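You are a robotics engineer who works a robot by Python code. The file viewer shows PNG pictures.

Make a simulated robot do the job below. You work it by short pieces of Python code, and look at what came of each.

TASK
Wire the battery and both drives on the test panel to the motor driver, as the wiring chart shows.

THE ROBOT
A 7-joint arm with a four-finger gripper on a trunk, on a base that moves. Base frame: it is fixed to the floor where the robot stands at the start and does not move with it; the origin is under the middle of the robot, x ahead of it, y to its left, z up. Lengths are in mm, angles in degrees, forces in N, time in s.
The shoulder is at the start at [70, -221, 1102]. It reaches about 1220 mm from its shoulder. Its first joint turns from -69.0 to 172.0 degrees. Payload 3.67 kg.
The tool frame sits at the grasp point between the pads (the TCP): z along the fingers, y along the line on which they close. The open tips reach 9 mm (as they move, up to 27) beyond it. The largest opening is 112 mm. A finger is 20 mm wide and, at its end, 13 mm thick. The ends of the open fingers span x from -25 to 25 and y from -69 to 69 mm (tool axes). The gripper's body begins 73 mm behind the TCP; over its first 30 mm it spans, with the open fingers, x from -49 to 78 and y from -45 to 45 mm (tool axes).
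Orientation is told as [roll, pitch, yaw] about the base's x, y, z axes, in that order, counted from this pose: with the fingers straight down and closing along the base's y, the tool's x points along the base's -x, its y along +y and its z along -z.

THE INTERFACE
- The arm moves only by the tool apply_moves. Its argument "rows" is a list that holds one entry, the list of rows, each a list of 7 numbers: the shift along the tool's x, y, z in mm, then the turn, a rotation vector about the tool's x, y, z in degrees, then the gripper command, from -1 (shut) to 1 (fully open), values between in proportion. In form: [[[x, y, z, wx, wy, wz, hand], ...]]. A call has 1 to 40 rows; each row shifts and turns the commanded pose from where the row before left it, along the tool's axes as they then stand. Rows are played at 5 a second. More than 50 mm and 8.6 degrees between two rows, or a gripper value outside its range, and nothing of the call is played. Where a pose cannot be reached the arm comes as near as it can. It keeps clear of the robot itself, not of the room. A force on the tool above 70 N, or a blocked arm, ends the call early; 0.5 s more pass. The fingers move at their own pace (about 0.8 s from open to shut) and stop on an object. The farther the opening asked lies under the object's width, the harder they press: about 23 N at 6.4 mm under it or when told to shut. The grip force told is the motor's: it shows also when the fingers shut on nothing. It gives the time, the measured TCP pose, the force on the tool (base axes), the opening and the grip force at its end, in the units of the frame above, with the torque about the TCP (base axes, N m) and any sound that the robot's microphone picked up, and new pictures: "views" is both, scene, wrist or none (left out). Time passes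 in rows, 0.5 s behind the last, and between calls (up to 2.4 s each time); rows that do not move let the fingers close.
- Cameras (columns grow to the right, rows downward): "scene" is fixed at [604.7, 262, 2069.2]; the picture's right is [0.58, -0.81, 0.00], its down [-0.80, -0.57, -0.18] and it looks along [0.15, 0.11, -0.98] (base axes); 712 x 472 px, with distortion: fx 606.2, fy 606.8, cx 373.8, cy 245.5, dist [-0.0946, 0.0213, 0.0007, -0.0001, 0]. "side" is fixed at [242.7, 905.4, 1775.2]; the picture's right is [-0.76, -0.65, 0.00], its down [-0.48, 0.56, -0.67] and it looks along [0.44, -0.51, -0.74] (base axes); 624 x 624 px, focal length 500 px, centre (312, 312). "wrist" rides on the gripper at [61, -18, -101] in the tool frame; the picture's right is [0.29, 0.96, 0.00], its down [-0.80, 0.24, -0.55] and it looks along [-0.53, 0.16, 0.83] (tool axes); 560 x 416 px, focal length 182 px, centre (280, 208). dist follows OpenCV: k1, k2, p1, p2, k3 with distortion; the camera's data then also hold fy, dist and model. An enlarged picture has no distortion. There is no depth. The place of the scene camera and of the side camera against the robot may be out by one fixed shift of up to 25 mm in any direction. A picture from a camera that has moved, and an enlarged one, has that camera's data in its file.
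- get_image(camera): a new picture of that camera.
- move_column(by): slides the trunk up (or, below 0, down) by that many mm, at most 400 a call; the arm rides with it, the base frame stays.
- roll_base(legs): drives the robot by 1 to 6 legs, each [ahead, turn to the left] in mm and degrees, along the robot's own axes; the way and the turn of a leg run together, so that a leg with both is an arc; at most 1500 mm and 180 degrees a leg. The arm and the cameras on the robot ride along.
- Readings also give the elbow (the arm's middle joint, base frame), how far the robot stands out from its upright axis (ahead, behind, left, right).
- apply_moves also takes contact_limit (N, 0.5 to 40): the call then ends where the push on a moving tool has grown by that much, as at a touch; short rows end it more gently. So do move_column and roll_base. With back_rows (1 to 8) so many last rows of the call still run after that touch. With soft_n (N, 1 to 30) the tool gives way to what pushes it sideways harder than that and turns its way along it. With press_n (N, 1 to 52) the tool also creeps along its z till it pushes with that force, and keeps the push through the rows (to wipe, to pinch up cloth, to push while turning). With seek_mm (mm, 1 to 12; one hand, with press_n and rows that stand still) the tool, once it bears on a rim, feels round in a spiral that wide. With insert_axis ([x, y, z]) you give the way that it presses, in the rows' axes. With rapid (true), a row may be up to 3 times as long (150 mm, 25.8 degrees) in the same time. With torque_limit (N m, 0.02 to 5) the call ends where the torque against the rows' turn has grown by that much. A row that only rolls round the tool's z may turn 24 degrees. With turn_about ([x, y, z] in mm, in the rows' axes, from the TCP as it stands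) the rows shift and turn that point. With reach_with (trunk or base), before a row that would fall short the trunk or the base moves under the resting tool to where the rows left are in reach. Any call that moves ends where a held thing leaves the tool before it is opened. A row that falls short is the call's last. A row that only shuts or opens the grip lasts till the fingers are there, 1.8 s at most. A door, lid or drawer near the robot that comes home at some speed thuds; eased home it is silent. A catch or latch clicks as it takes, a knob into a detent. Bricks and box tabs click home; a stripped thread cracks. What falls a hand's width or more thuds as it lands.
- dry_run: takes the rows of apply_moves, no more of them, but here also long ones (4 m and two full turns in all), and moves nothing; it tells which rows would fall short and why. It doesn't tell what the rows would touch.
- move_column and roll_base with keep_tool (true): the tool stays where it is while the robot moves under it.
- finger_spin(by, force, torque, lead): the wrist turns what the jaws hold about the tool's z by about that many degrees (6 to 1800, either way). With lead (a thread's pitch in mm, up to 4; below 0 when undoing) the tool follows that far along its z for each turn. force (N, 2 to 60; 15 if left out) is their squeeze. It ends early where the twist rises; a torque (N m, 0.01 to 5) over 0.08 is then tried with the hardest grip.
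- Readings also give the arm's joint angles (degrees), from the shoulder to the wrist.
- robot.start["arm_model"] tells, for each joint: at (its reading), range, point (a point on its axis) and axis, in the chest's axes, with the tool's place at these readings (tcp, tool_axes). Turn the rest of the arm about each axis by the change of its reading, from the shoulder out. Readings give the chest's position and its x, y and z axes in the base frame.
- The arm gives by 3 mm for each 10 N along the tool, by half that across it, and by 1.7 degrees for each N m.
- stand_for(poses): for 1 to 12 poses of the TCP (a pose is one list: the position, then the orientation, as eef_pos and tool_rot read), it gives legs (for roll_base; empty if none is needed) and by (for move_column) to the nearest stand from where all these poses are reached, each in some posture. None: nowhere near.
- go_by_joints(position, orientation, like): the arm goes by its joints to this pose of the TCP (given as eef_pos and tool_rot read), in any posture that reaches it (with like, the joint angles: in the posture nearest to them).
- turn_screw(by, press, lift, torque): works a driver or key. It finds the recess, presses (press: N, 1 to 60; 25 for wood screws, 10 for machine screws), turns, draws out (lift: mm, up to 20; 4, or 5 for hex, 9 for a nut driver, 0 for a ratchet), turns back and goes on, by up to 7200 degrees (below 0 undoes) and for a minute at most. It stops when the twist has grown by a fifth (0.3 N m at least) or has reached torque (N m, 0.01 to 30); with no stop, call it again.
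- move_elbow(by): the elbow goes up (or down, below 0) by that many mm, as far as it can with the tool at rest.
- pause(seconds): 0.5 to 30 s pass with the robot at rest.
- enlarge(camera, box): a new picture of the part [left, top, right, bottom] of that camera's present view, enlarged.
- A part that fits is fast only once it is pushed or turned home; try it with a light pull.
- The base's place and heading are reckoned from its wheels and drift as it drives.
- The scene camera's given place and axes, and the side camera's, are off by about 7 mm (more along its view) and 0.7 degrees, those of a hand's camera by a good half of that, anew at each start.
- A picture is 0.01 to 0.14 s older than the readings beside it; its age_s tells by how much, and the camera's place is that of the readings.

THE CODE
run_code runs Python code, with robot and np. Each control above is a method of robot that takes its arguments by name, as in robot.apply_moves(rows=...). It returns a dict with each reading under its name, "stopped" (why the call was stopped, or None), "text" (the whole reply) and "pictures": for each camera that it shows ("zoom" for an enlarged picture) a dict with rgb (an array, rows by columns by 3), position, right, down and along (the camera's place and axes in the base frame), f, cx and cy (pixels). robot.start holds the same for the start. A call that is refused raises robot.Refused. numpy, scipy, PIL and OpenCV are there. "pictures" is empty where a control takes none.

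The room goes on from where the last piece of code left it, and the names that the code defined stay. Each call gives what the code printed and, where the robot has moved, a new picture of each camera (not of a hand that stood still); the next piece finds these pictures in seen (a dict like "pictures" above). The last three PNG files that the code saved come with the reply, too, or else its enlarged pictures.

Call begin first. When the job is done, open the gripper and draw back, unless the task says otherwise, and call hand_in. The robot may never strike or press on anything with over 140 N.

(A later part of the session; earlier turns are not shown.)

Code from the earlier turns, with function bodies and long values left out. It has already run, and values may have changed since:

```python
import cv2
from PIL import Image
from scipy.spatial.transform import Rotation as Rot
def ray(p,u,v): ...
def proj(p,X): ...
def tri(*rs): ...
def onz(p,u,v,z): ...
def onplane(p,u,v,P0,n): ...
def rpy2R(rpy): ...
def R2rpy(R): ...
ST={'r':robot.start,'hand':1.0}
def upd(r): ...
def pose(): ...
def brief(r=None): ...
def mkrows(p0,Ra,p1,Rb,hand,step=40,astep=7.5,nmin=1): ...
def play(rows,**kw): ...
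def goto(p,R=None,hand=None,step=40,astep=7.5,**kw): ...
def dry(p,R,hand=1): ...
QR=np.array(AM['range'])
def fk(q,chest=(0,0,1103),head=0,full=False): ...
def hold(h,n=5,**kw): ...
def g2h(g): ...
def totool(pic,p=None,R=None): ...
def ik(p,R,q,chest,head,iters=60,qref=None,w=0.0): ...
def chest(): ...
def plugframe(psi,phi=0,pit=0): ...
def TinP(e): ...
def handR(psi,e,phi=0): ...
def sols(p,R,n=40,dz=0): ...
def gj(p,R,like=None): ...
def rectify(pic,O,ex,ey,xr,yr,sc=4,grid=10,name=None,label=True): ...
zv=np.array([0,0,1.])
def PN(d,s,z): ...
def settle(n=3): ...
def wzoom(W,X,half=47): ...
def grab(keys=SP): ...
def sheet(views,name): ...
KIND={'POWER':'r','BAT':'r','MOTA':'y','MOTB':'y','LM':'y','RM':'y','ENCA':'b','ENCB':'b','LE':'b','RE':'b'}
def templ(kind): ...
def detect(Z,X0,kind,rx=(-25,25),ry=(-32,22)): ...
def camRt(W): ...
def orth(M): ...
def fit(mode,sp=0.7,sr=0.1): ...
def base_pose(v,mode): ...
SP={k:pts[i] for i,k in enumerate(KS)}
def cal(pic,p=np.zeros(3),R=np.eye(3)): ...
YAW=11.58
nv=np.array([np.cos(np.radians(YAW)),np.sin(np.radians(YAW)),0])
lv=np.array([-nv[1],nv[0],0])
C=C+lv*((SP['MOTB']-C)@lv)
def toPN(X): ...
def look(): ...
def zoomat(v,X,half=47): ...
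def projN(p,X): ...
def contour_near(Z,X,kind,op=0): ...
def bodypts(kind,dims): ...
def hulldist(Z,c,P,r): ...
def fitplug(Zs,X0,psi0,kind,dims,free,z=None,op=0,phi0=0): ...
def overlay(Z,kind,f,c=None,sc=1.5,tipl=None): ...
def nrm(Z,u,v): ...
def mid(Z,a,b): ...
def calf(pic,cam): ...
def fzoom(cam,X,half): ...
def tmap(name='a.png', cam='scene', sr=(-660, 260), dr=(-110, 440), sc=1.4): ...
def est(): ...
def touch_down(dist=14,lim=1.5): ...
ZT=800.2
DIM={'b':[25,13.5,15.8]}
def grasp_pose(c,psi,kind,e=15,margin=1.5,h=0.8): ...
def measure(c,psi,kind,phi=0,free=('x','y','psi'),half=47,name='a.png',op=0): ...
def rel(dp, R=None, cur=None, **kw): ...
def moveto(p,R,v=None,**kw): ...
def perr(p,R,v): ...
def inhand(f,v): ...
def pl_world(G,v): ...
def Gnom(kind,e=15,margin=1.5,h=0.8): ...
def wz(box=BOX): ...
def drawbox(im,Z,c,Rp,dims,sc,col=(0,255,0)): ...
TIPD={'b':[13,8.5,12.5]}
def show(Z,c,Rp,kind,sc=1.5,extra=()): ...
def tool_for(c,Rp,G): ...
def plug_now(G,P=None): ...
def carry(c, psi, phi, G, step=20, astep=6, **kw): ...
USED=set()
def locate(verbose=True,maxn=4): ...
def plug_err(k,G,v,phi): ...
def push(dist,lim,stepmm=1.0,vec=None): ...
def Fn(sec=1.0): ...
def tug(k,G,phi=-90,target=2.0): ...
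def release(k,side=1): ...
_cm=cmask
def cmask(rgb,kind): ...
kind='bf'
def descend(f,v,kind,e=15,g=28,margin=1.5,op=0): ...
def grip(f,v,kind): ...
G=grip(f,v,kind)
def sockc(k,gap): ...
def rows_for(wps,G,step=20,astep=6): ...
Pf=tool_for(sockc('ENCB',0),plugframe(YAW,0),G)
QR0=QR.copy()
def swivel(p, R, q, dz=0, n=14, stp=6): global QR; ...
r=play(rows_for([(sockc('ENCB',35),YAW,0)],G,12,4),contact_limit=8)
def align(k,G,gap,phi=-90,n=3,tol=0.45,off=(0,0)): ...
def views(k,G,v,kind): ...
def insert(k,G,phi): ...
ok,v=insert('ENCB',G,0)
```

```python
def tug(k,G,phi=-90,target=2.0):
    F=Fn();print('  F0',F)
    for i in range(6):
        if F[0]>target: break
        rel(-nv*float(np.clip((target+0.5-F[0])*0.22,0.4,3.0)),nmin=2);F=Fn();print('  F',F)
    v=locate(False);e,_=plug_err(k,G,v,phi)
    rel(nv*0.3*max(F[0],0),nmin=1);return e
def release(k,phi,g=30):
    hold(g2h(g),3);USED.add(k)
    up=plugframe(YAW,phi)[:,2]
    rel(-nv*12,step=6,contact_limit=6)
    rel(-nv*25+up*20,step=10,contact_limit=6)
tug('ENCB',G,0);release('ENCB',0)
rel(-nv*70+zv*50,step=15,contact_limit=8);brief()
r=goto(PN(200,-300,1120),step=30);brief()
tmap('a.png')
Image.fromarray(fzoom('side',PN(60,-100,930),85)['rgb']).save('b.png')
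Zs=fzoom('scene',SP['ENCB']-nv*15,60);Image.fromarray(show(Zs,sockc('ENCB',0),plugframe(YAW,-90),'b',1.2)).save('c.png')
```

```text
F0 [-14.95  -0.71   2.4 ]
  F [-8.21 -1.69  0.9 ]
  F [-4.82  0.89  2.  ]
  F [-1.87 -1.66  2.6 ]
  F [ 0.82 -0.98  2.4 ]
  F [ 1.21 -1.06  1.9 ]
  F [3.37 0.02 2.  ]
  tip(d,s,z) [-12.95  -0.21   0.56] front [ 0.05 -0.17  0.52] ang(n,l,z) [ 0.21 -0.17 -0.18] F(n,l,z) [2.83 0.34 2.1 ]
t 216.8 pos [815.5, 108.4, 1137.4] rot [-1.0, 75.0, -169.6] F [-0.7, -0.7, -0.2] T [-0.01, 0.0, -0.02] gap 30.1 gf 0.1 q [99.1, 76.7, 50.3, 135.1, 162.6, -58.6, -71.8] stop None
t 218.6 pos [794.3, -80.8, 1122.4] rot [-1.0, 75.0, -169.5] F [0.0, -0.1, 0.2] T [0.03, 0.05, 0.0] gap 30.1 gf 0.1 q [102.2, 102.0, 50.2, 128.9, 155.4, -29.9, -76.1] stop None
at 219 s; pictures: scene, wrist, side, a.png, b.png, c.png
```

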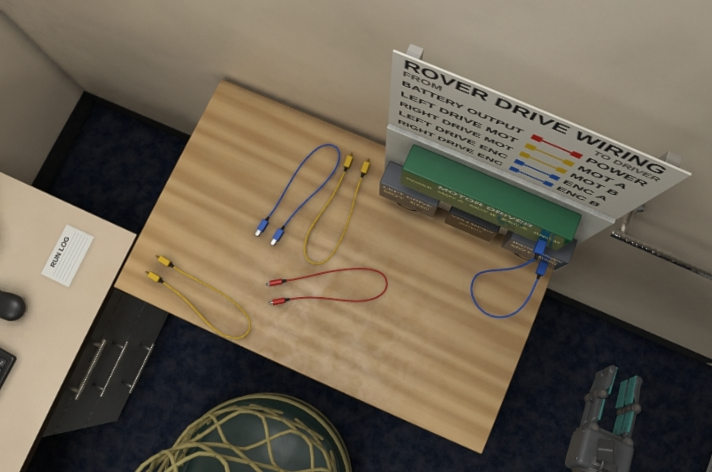

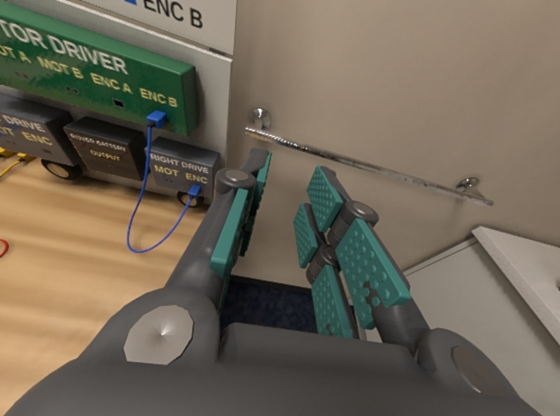

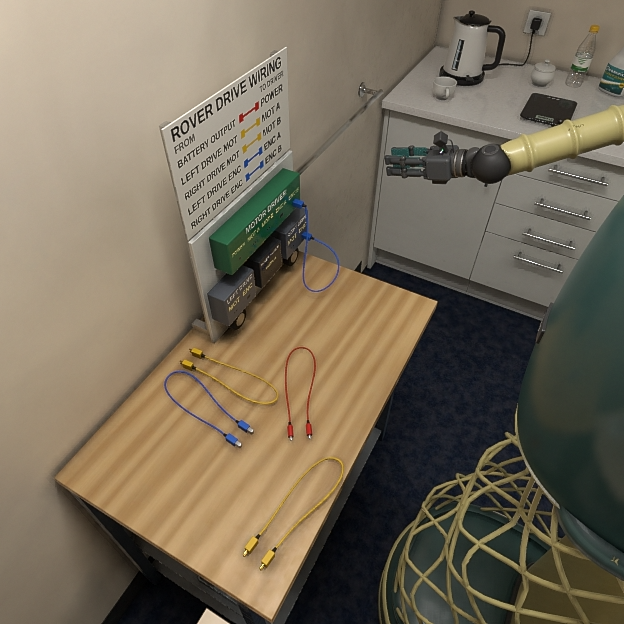

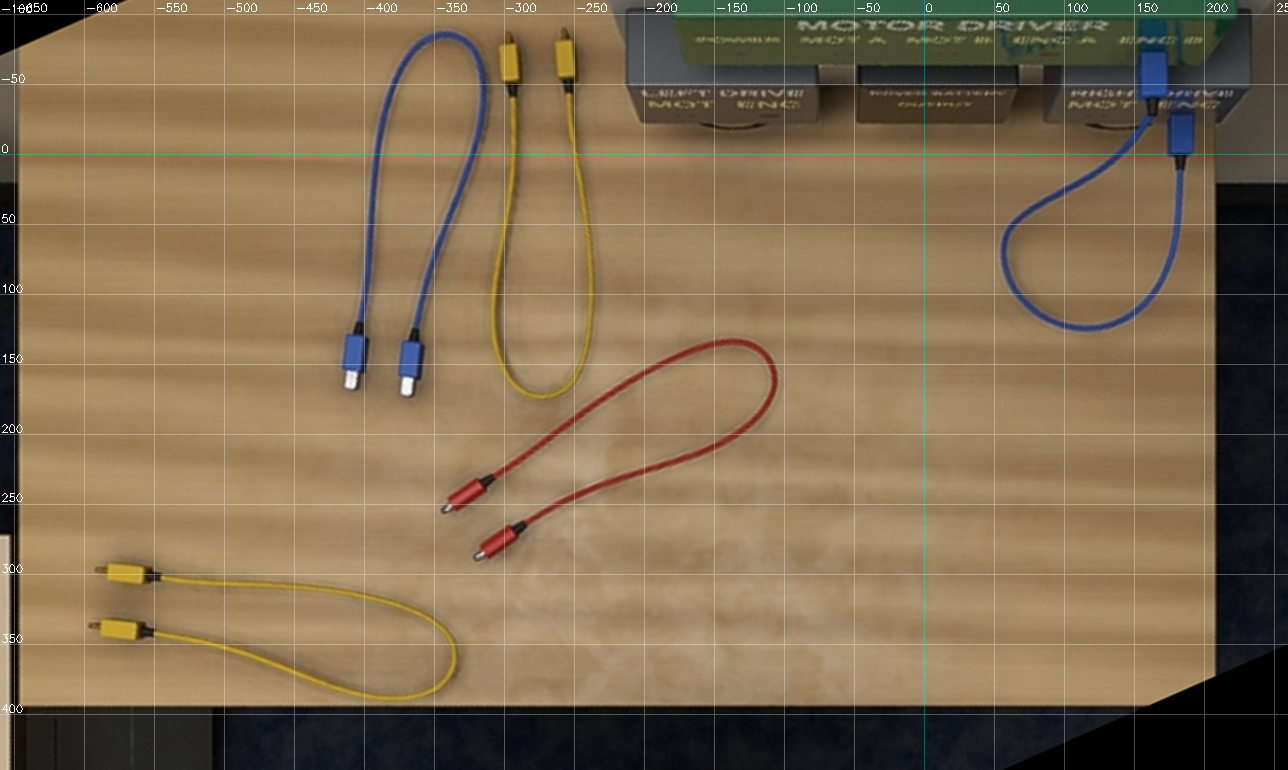

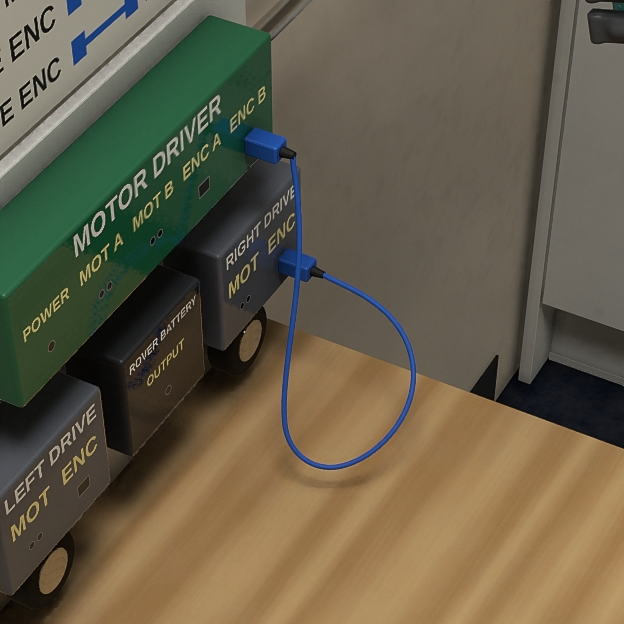

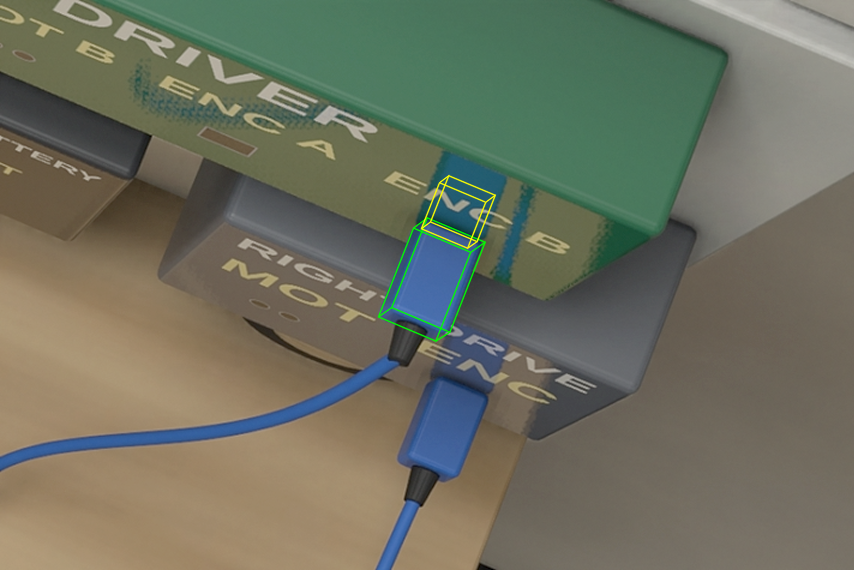

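```python
def carve(colors,sr=(-260,300),dr=(5,400),zr=(801,1070),res=3,name='c.png'):
    Zs=[fzoom('scene',PN((dr[0]+dr[1])/2,(sr[0]+sr[1])/2,900),200),fzoom('side',PN((dr[0]+dr[1])/2,(sr[0]+sr[1])/2,900),150)]
    D,Sg,Zg=np.meshgrid(np.arange(*dr,res),np.arange(*sr,res),np.arange(*zr,res),indexing='ij')
    Q=np.c_[D.ravel(),Sg.ravel(),Zg.ravel()].astype(np.float32);P=C-Q[:,:1]*nv+Q[:,1:2]*lv+Q[:,2:]*zv
    out={}
    for col in colors:
        ok=np.ones(len(P),bool)
        for Z in Zs:
            m=cmask(Z['rgb'],col)
            if col=='b': m&=Z['rgb'][...,2]>70
            idx=np.where(ok)[0];uv=projN(Z,P[idx]).astype(int)
            ins=(uv[:,0]>=0)&(uv[:,1]>=0)&(uv[:,0]<m.shape[1])&(uv[:,1]<m.shape[0])
            g=np.zeros(len(idx),bool);g[ins]=m[uv[ins,1],uv[ins,0]];ok[idx]=g
        out[col]=Q[ok]
    return out
cv=carve('b',sr=(-200,0),dr=(5,200))['b']
for z in range(810,1050,20):
    m=cv[np.abs(cv[:,2]-z)<2]
    print(z,sorted(set((int(round(a/6)*6),int(round(b/6)*6)) for a,b,_ in m)))
r=goto(PN(290,-100,1120),step=30)
P=PN(230,250,1000);R=handR(YAW,35,0)
for m,q,el in sols(P,R,30)[:6]: print('  ',round(m),q.round(),el.round())
```

```text
810 [(108, -156), (114, -150), (114, -144)]
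830 [(6, -168), (66, -54), (72, -54), (78, -54), (84, -54), (108, -66), (114, -150), (114, -78), (114, -72), (120, -144), (120, -138), (120, -132), (120, -90), (120, -84), (120, -78), (126, -120), (126, -108)]
850 [(6, -174), (6, -168), (36, -96), (42, -84), (54, -66), (54, -60), (60, -60), (60, -54), (66, -54), (120, -144), (120, -138), (126, -138), (126, -132), (126, -126), (126, -120), (126, -114), (126, -108), (126, -102), (126, -96), (126, -90), (132, -114), (132, -108), (132, -102), (132, -96)]
870 [(6, -180), (6, -174), (6, -168), (6, -162), (12, -168), (12, -162), (30, -108), (36, -102), (36, -96), (42, -96), (42, -90), (42, -84), (48, -78), (48, -72), (54, -72), (54, -66), (60, -60), (60, -54), (114, -150), (114, -144), (120, -144), (120, -138), (126, -138), (126, -132), (126, -126), (132, -126), (132, -120), (132, -114), (132, -108)]
890 [(6, -174), (6, -168), (12, -174), (12, -168), (12, -162), (18, -162), (18, -156), (30, -120), (36, -108), (36, -102), (42, -102), (42, -96), (42, -90), (48, -90), (48, -84), (48, -78), (54, -78), (54, -72), (54, -66), (60, -60), (90, -162), (96, -156), (102, -156), (102, -150), (108, -150), (114, -150), (114, -144), (120, -144), (120, -138), (126, -138), (126, -132), (132, -126), (132, -120), (132, -114), (138, -114), (138, -108)]
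910 [(6, -168), (6, -162), (6, -156), (12, -168), (12, -162), (12, -156), (18, -168), (18, -162), (18, -156), (24, -168), (24, -162), (24, -156), (36, -162), (36, -114), (36, -108), (42, -162), (42, -102), (42, -96), (48, -162), (48, -90), (48, -84), (48, -78), (54, -162), (54, -84), (54, -78), (54, -72), (60, -162), (60, -66), (60, -60), (66, -162), (72, -162), (72, -156), (78, -156), (84, -156), (138, -114), (138, -108), (138, -102)]
930 [(12, -168), (12, -162), (12, -156), (12, -150), (18, -162), (18, -156), (18, -150), (24, -156), (24, -150), (30, -156), (30, -150), (36, -114), (36, -108), (42, -108), (42, -102), (42, -96), (48, -96), (48, -90), (54, -84), (54, -78), (60, -72), (60, -66), (66, -60), (66, -54), (138, -96), (144, -96), (144, -90)]
950 [(12, -162), (12, -156), (18, -162), (18, -156), (18, -150), (24, -150), (24, -126), (24, -120), (30, -126), (30, -120), (30, -114), (36, -120), (36, -114), (36, -108), (42, -108), (42, -102), (48, -102), (48, -96), (54, -90), (54, -84), (60, -84), (60, -78), (60, -72), (66, -66), (66, -60), (144, -84), (144, -78)]
970 [(18, -156), (18, -150), (24, -150), (24, -144), (36, -114), (42, -114), (42, -108), (48, -108), (48, -102), (48, -96), (54, -96), (54, -90), (54, -84), (60, -90), (60, -84), (60, -78), (66, -72), (66, -66), (72, -60), (144, -72)]
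990 [(24, -150), (24, -144), (36, -114), (42, -114), (42, -108), (48, -108), (48, -102), (54, -96), (54, -90), (60, -90), (60, -84), (66, -84), (66, -78), (66, -72), (72, -72), (72, -66), (72, -60), (138, -60), (144, -60)]
1010 [(18, -150), (18, -144), (30, -138), (36, -120), (36, -114), (42, -114), (42, -108), (48, -108), (48, -102), (72, -66), (78, -66), (78, -60), (78, -54), (84, -54), (84, -48), (132, -48), (132, -42), (138, -48)]
1030 [(6, -132), (6, -126), (6, -120), (12, -132), (12, -126), (18, -132), (18, -126), (18, -120), (24, -138), (24, -132), (30, -120), (36, -120), (36, -114), (42, -114), (42, -108), (48, -108), (84, -48), (90, -48), (90, -42), (102, -36), (108, -36), (114, -36), (120, -36)]
   13 [109.  -3.  33. 131.  27.  83. 157.] [ 686.  258. 1530.]
   13 [ 67.  29.  74. 131.   4.  99. 104.] [ 667.  -20. 1200.]
   13 [ 60.  31.  81. 131.   0.  99.  98.] [ 641.  -35. 1156.]
   13 [ 32.  29. 109. 131. -13.  96.  71.] [498. -47. 995.]
   13 [ 112.   -8.   30.  131. -151.  -80.  -17.] [ 663.  302. 1555.]
   0 [  89.   19.   52.  131. -164.  -95.  -51.] [ 721.   76. 1362.]
at 220 s; pictures: scene, wrist, side, 478_zoom.png, 479_zoom.png
```

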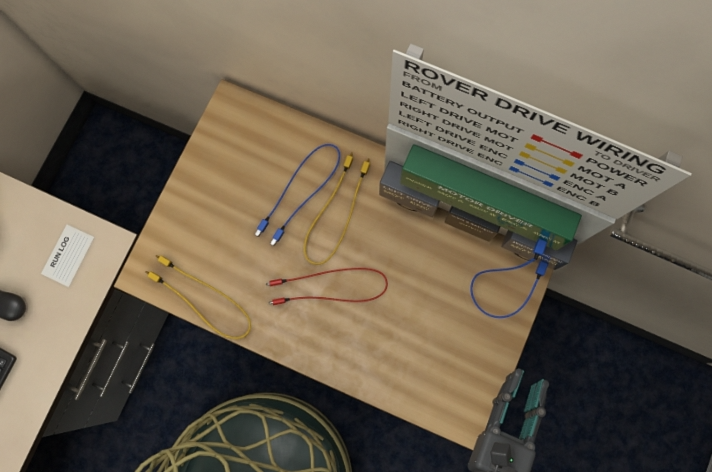

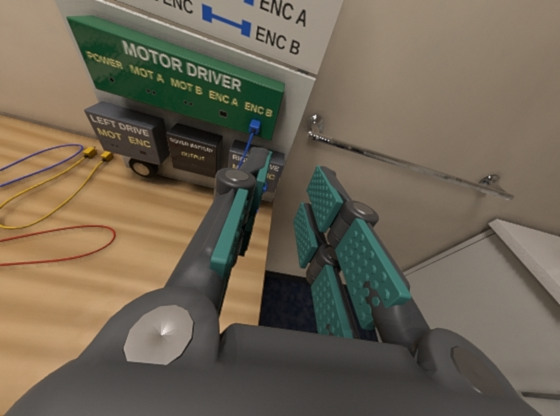

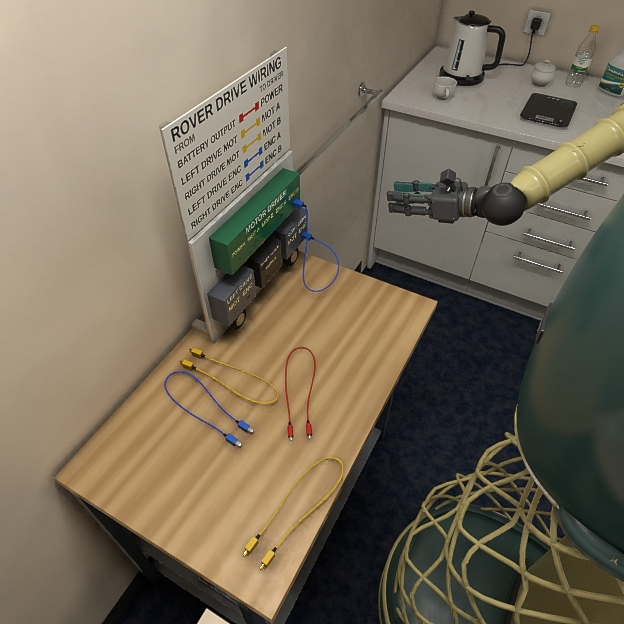

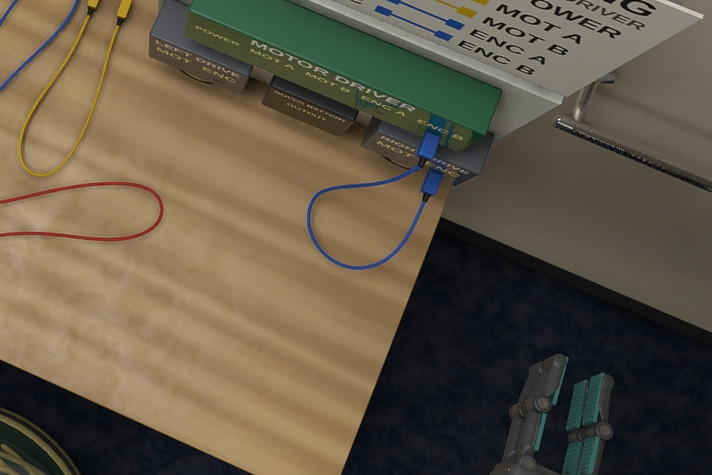

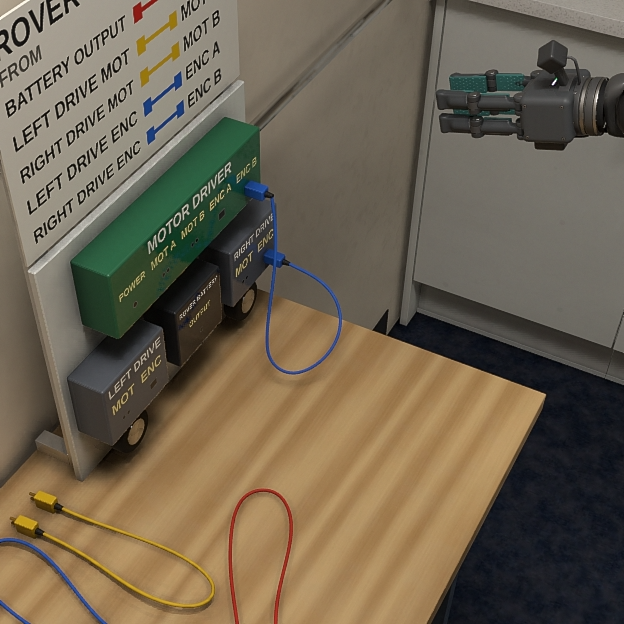

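```python
r=gj(PN(260,60,1080),handR(YAW,35,0),[67,50,74,131,0,70,100]);brief();print(r['elbow'])
Xy=PN(-65,277,ZT+9)
YV=[]
for P,R in [(PN(30,300,900),handR(YAW+10,35,0)),(PN(0,340,890),handR(YAW+25,35,-35))]:
    r=goto(PN(100,300,950) if not YV else P,R,hand=g2h(60),step=30,astep=6)
    r=goto(P,R,step=25,astep=6);brief();print(r['elbow']);v=look();v['Z']=zoomat(v,Xy,60);YV.append(v)
for i,v in enumerate(YV): Image.fromarray(v['Z']['rgb']).resize((1120,832),Image.BICUBIC).save('abc'[i]+'.png')
```

```text
Traceback (most recent call last):
  File "code51", line 2, in <module>
    r=gj(PN(260,60,1080),handR(YAW,35,0),[67,50,74,131,0,70,100]);brief();print(r['elbow'])
  File "code16", line 5, in gj
    return upd(robot.go_by_joints(position=[float(x) for x in p],orientation=[float(x) for x in R2rpy(R)],**kw))
               ~~~~~~~~~~~~~~~~~~^^^^^^^^^^^^^^^^^^^^^^^^^^^^^^^^^^^^^^^^^^^^^^^^^^^^^^^^^^^^^^^^^^^^^^^^^^^^^^
Refused: it found no way there; nothing moved
at 220 s; pictures: scene, wrist, side
```

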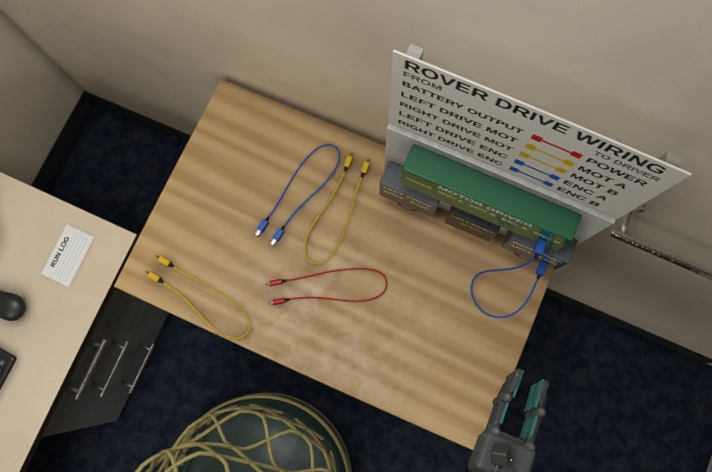

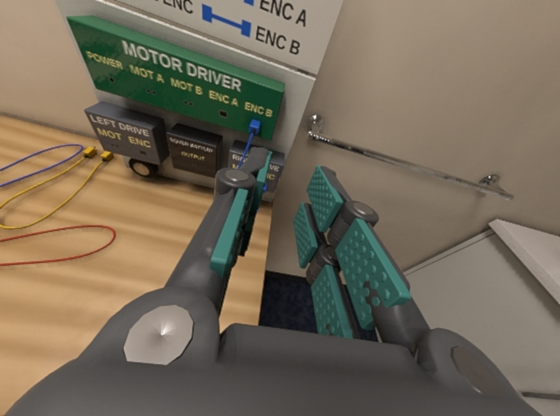

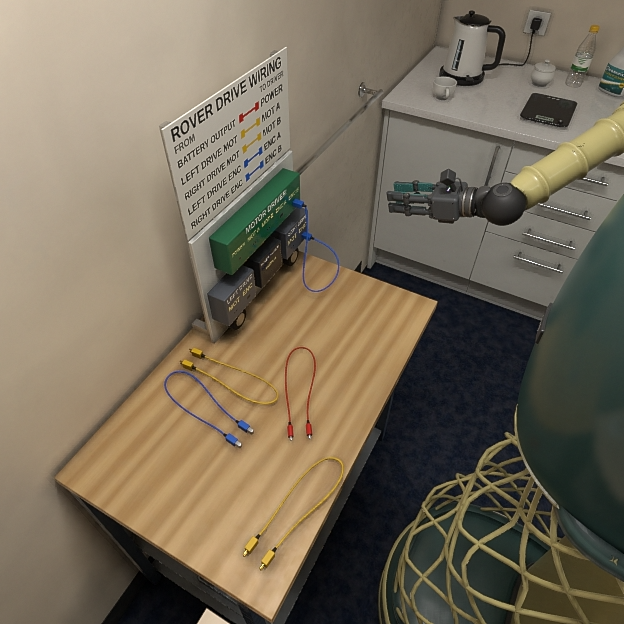

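```python
def gq(q):
    p,R=fk(q,*chest());print('  gq to',toPN(p));return gj(p,R,q)
def flip():
    q=np.array(ST['r']['joint angles']);q[5]=np.sign(q[5])*10
    gq(q);brief()
    q=np.array(ST['r']['joint angles']);q[4]-=180*np.sign(q[4]);q[5]*=-1;q[6]+=180 if q[6]<0 else -180
    gq(q);brief()
brief();flip()
```

```text
t 220.1 pos [704.0, 38.7, 1119.8] rot [-1.0, 75.1, -169.8] F [-0.6, -0.3, 0.4] T [-0.04, -0.01, -0.03] gap 30.1 gf 0.0 q [99.5, 95.3, 42.9, 143.8, 150.9, -52.2, -75.2] stop None
  gq to [ 327.69  -21.82 1098.5 ]
t 222.7 pos [612.7, 166.0, 1098.2] rot [-33.3, 65.0, -160.7] F [0.3, 0.0, -0.4] T [-0.01, 0.02, -0.04] gap 30.1 gf 0.1 q [97.9, 95.3, 44.4, 143.7, 149.8, -9.9, -74.0] stop None
  gq to [ 327.37  -22.02 1098.08]
t 228.5 pos [611.1, 165.8, 1098.8] rot [-33.6, 64.6, -160.7] F [0.2, 0.4, -0.2] T [-0.02, 0.0, 0.01] gap 30.1 gf 0.1 q [103.9, 95.9, 38.8, 143.6, -24.1, 9.1, 99.8] stop None
at 229 s; pictures: scene, wrist, side
```

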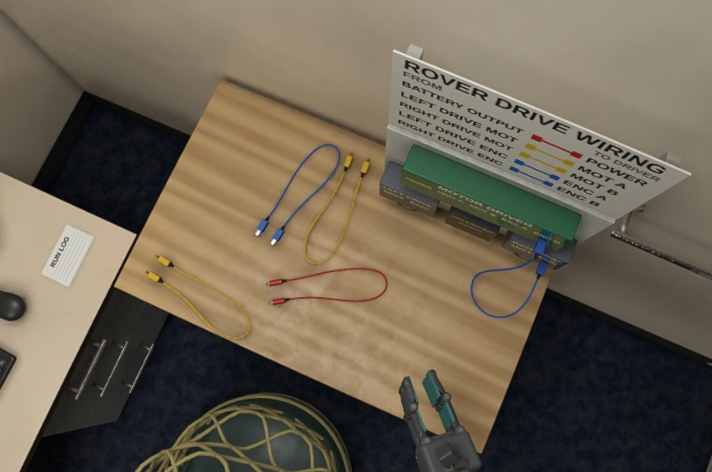

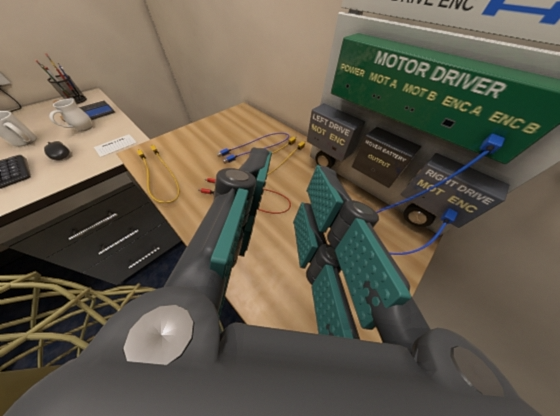

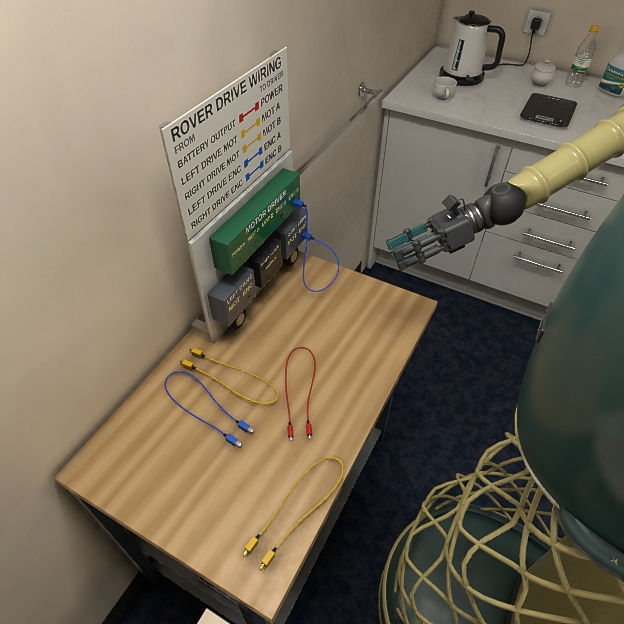

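```python
r=goto(PN(200,100,1030),handR(YAW+10,30,0),hand=g2h(60),step=30,astep=6);brief()
Xy=PN(-65,277,ZT+9)
YV=[]
for P,R in [(PN(20,300,890),handR(YAW+5,35,0)),(PN(-10,350,880),handR(YAW+20,30,-35))]:
    r=goto(PN(100,300,950) if not YV else P,R,hand=g2h(70),step=30,astep=6)
    r=goto(P,R,step=25,astep=6,contact_limit=8);brief();print(r['elbow']);v=look();v['Z']=zoomat(v,Xy,60);YV.append(v)
for i,v in enumerate(YV): Image.fromarray(v['Z']['rgb']).resize((1120,832),Image.BICUBIC).save('abc'[i]+'.png')
```

```text
t 229.7 pos [624.4, 179.5, 1090.2] rot [-30.0, 64.6, -159.9] F [-0.7, -0.1, 0.2] T [0.02, -0.03, 0.02] gap 60.2 gf 0.0 q [109.0, 91.0, 32.2, 143.7, -28.8, 16.6, 105.7] stop None
t 238.2 pos [848.3, 542.8, 890.0] rot [0.3, 55.1, -163.0] F [-0.3, -0.3, -0.7] T [-0.01, 0.0, 0.0] gap 70.1 gf 0.0 q [81.8, 16.1, 55.2, 98.6, 11.7, 67.1, 117.1] stop None
[717.8, 103.0, 1297.5]
t 240.8 pos [868.0, 598.8, 880.3] rot [54.4, 45.0, -103.7] F [-0.6, 0.1, -1.3] T [-0.01, -0.04, 0.02] gap 70.1 gf 0.0 q [85.4, 1.7, 42.9, 89.1, 11.2, 72.3, 95.4] stop None
[706.5, 227.0, 1322.8]
at 241 s; pictures: scene, wrist, side, a.png, b.png
```

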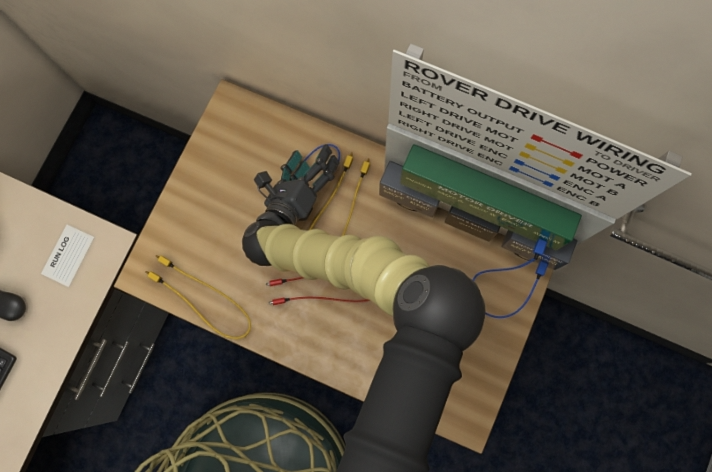

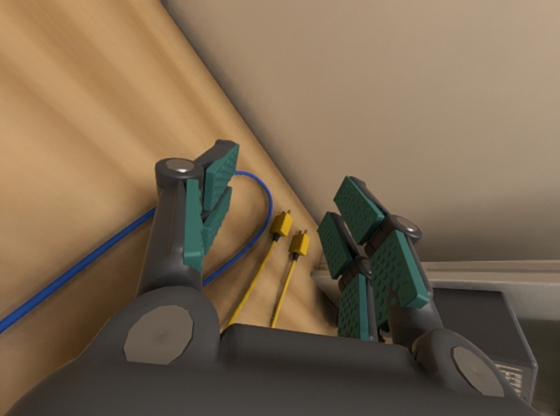

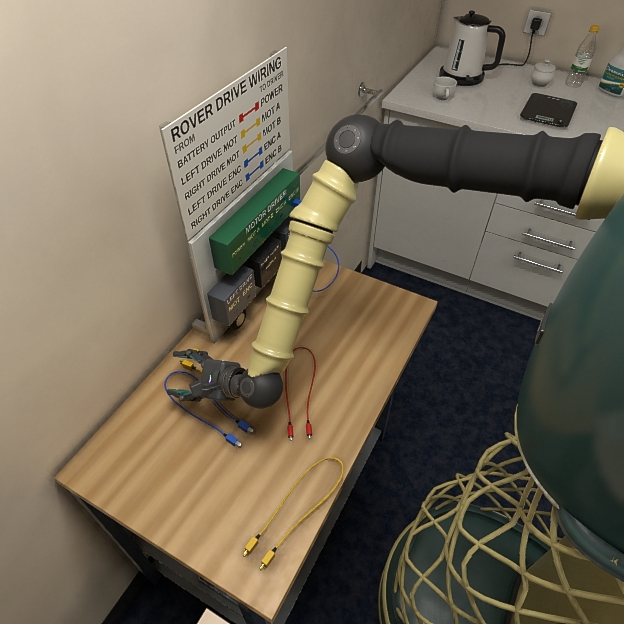

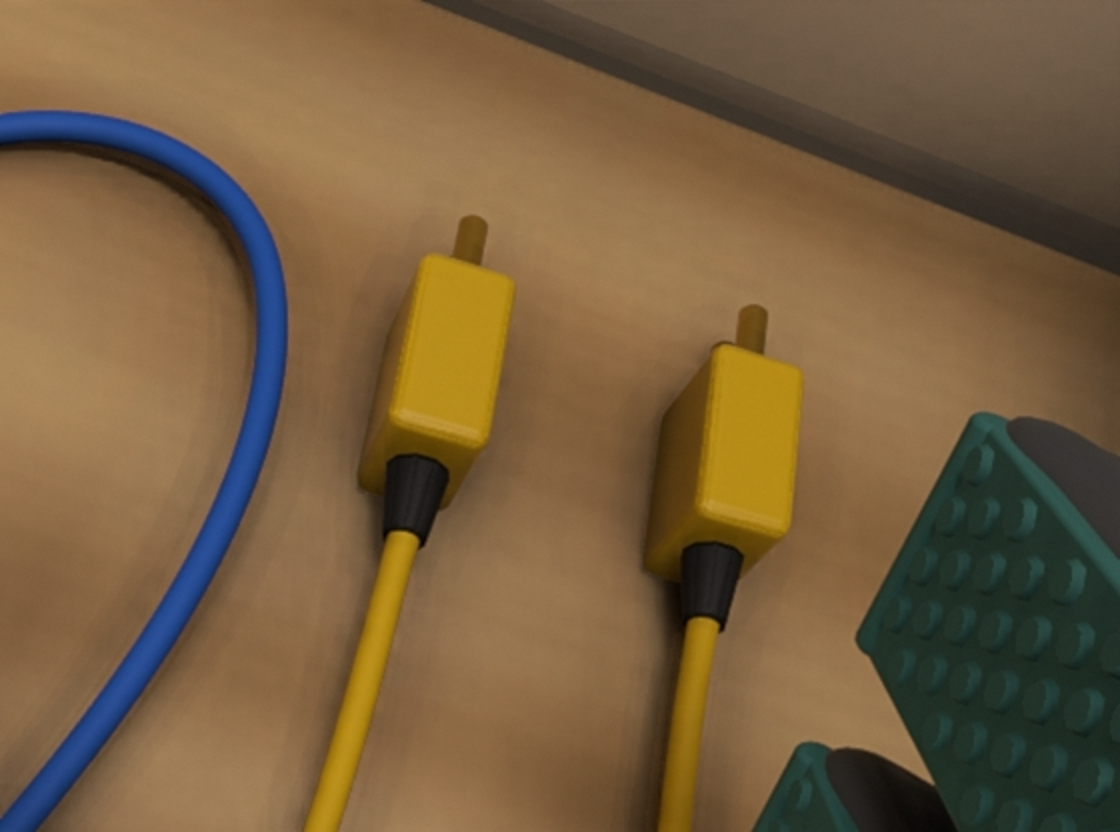

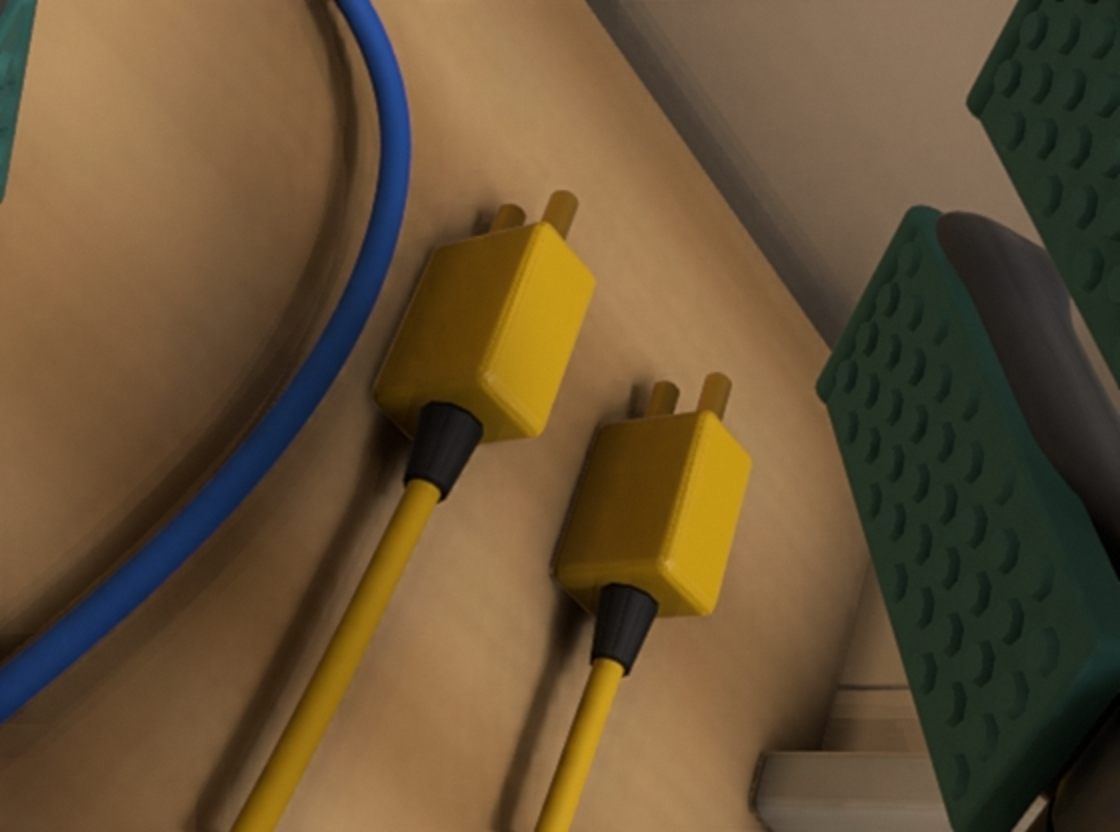

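```python
_play=play
def play(rows,**kw):
    r=_play(rows,**kw)
    for l in r['text'].split('\n'):
        if ':' not in l or 'short' in l or 'heard' in l:
            if l!=r['stopped']: print('   >>',l)
    return r
Zs=[v['Z'] for v in YV];FY=[]
for uv in [(222,178),(365,222)]:
    X0=onz(Zs[0],*uv,ZT+15)
    f,e=fitplug(Zs,X0,YAW,'y',[25,12,19],['x','y','z','psi','L','W','H']);print(f,e,toPN(f[:3]));FY.append(f)
for a,b,f in [((474,218),(565,194),FY[0]),((753,308),(717,376),FY[1])]:
    X,e=tri(ray(Zs[0],a[0]/2,a[1]/2),ray(Zs[1],b[0]/2,b[1]/2));print(plugframe(f[3]).T@(X-f[:3]),e)
Image.fromarray(np.hstack([overlay(Z,'y',f,contour_near(Z,X0,'y'),2)[250:700,480:900] for Z in Zs])).save('a.png')
```

```text
[933.24 554.06 808.46  16.02   0.     0.    27.26  10.75  21.65] 0.4555258194568883 [-65.21 293.52 808.46]
[941.6  515.69 809.34  15.78   0.     0.    25.18  12.36  19.73] 0.1370359684193535 [-65.69 254.25 809.34]
[21.14  0.88  5.45] [np.float64(0.04896540159043646), np.float64(0.048965401590791637)]
[23.41 -0.    4.08] [np.float64(0.033714925104997975), np.float64(0.03371492510487858)]
at 241 s; pictures: a.png
```

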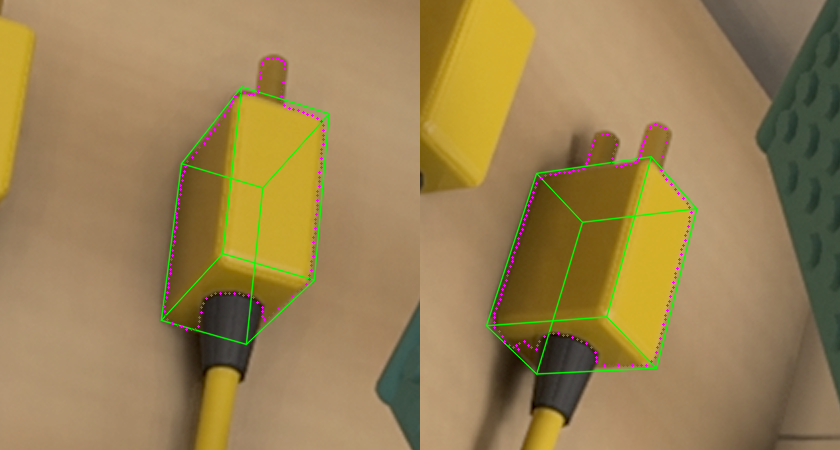

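```python
DIM['y']=[25,12.4,19.4];TIPD['y']=[10,4.3,13.5];DIM['yf']=[25,19.4,12.4];TIPD['yf']=[10,13.5,4.3]
kind='y';f=FY[1].copy();f[2]=ZT+9.7
p,R=grasp_pose(f[:3],f[3],kind)
r=goto(PN(40,290,910),handR(f[3],22,0),hand=g2h(32),step=20,astep=5,contact_limit=6);brief()
r=goto(p+[0,0,30],R,step=15,astep=4,contact_limit=5);brief();print(r['elbow'],toPN(r['elbow']))
f,v=measure(f[:3],f[3],kind,op=35)
```

```text
t 245.2 pos [829.9, 527.8, 908.9] rot [-0.9, 68.1, -165.0] F [0.3, 0.2, 0.3] T [0.03, 0.0, 0.0] gap 31.8 gf 0.2 q [80.4, 16.1, 52.1, 102.0, -2.6, 78.3, 125.2] stop None
t 249.8 pos [921.9, 509.9, 864.1] rot [1.0, 74.8, -163.3] F [0.5, 0.7, -0.9] T [-0.03, 0.03, 0.0] gap 31.8 gf 0.0 q [76.6, 15.4, 50.3, 87.6, -11.7, 71.4, 130.2] stop None
[705.7, 104.5, 1254.1] [ 247.94 -101.22 1254.1 ]
plug [941.56 516.13 809.9   15.48   0.     0.  ] err 0.35
at 250 s; pictures: scene, wrist, side, a.png
```

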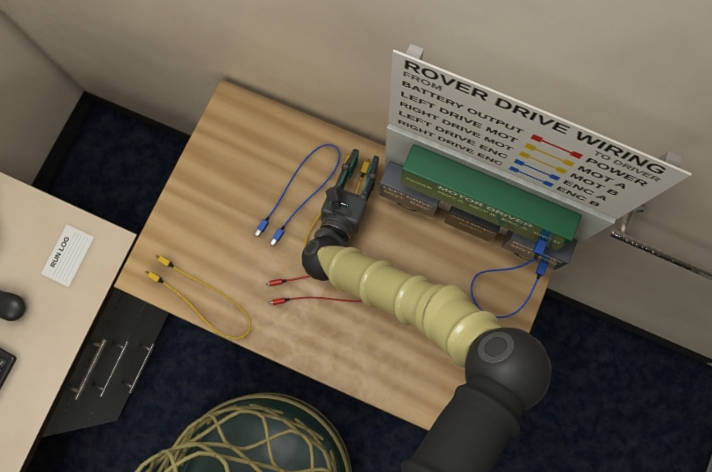

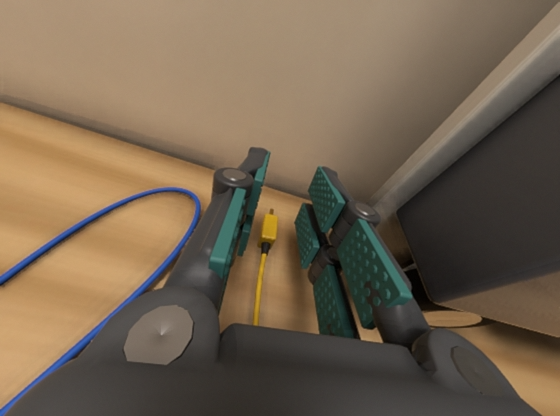

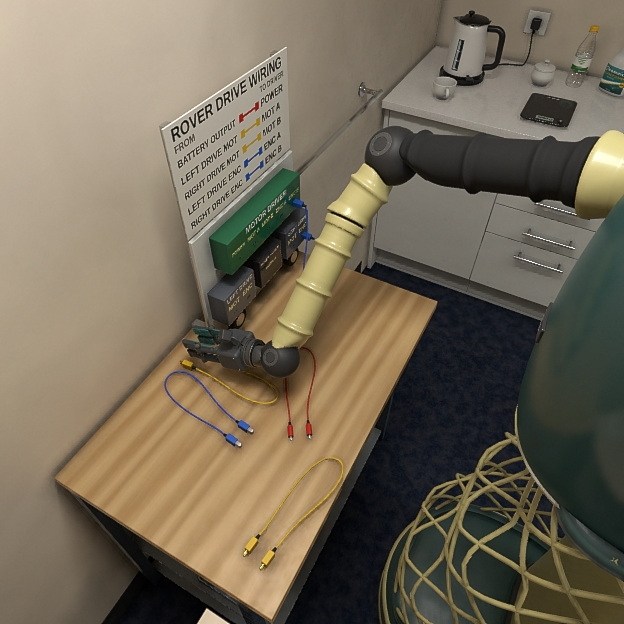

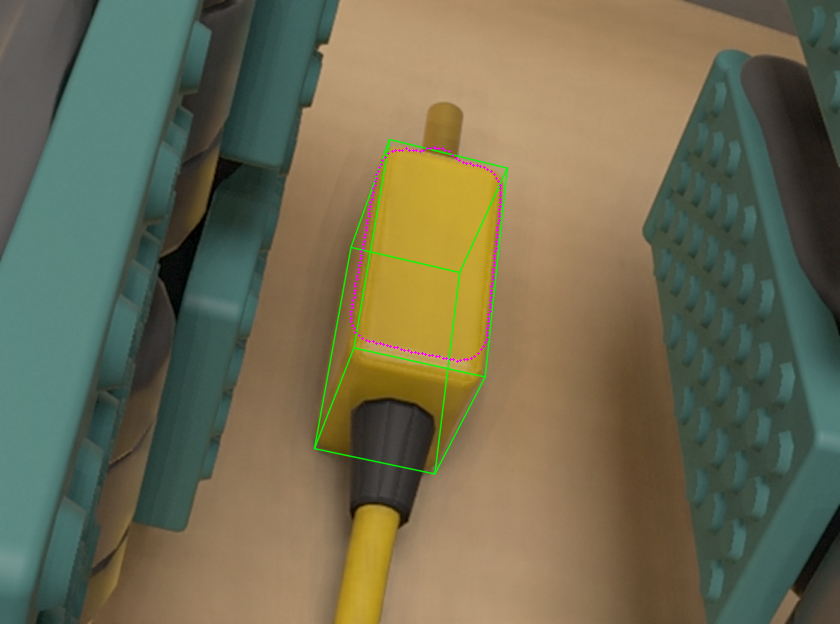

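```python
def cmask(rgb,kind):
    m=_cm(rgb,kind[0])
    if kind[0] in 'yr': m=cv2.morphologyEx(m.astype(np.uint8),cv2.MORPH_CLOSE,cv2.getStructuringElement(cv2.MORPH_ELLIPSE,(9,9)))>0
    return m
f,v=measure(f[:3],f[3],kind)
f,v=descend(f,v,kind,g=25)
```

```text
plug [941.59 516.15 809.9   15.41   0.     0.  ] err 0.37
plug [940.39 515.98 809.9   15.09   0.     0.  ] err 0.21
  err [-0.81 -1.42 -2.74] [-0.04  0.27 -0.59] [-0.1, 0.1, -0.4]
plug [940.88 516.88 809.9   15.6    0.     0.  ] err 0.33
  err [ 0.43 -0.21 -0.5 ] [-0.04  0.27  0.3 ] [-0.2, -0.5, 0.1]
  final err [ 0.43 -0.21 -0.5 ] [-0.04  0.27  0.3 ]
at 254 s; pictures: scene, wrist, side, a.png
```

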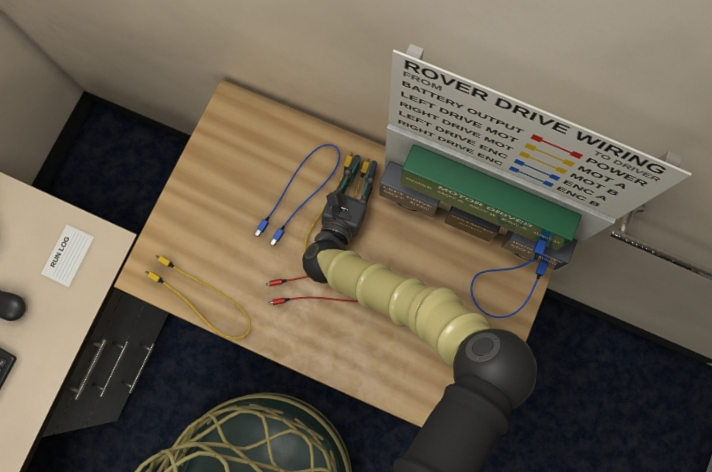

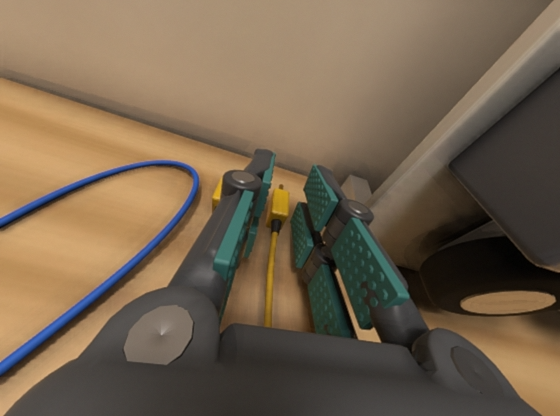

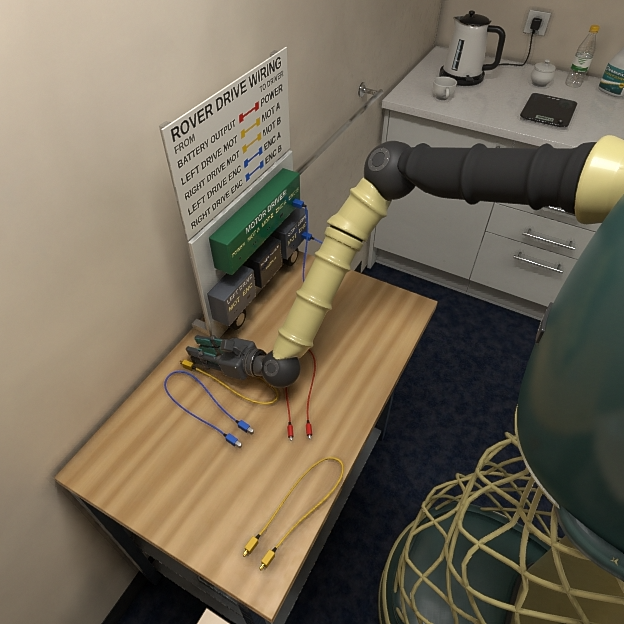

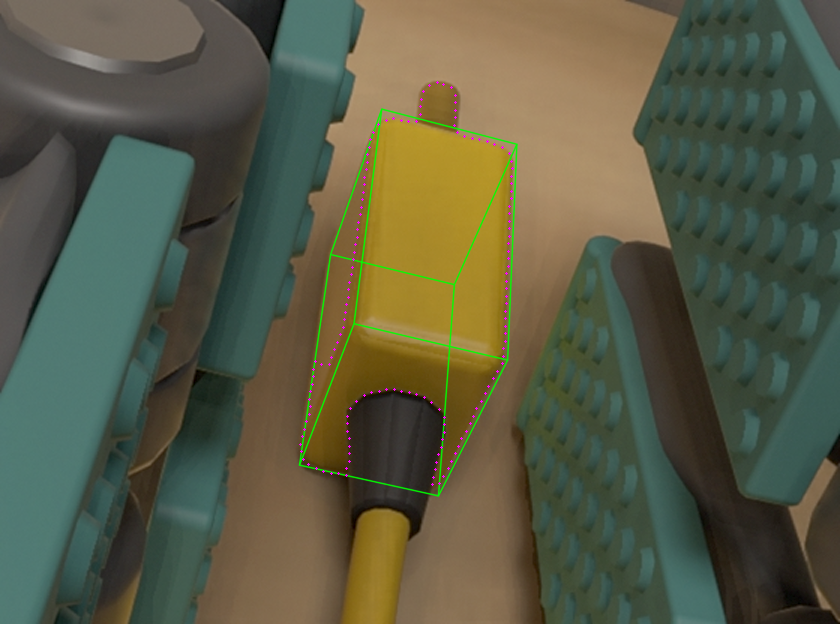

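```python
G=grip(f,v,kind);print(G[0])
r=rel([0,0,40],step=8);brief()
Image.fromarray(show(wz(),*G,kind,1.2)).save('a.png')
wps=[(PN(20,275,1000),YAW+10,0),(PN(60,270,1180),YAW+20,0)]
rows=rows_for(wps,G,15,4);print(len(rows),robot.dry_run(rows=[rows])['text'])
r=play(rows,contact_limit=6);brief();print(toPN(r['elbow']))
```

```text
t 256.3 pos [919.5, 510.8, 832.3] rot [0.1, 75.2, -164.8] F [-0.3, 0.4, 0.1] T [-0.02, 0.01, 0.02] gap 13.1 gf 22.8 q [73.8, 14.3, 50.0, 84.1, -13.4, 71.3, 131.9] stop None
[-16.42   0.    26.27]
t 257.7 pos [920.1, 509.1, 872.2] rot [0.1, 75.2, -164.8] F [0.8, 0.3, 0.9] T [0.02, 0.05, 0.02] gap 13.1 gf 22.9 q [77.2, 15.6, 50.3, 88.5, -11.3, 72.3, 130.3] stop None
25 every row is in reach
t 272.7 pos [798.7, 493.4, 1202.3] rot [-0.6, 75.3, -149.2] F [0.4, -0.3, -1.3] T [0.0, 0.02, -0.01] gap 13.1 gf 22.8 q [106.1, 30.3, 54.2, 127.8, -0.1, 69.4, 117.1] stop None
[ 287.95 -225.72 1503.5 ]
at 273 s; pictures: scene, wrist, side, a.png
```

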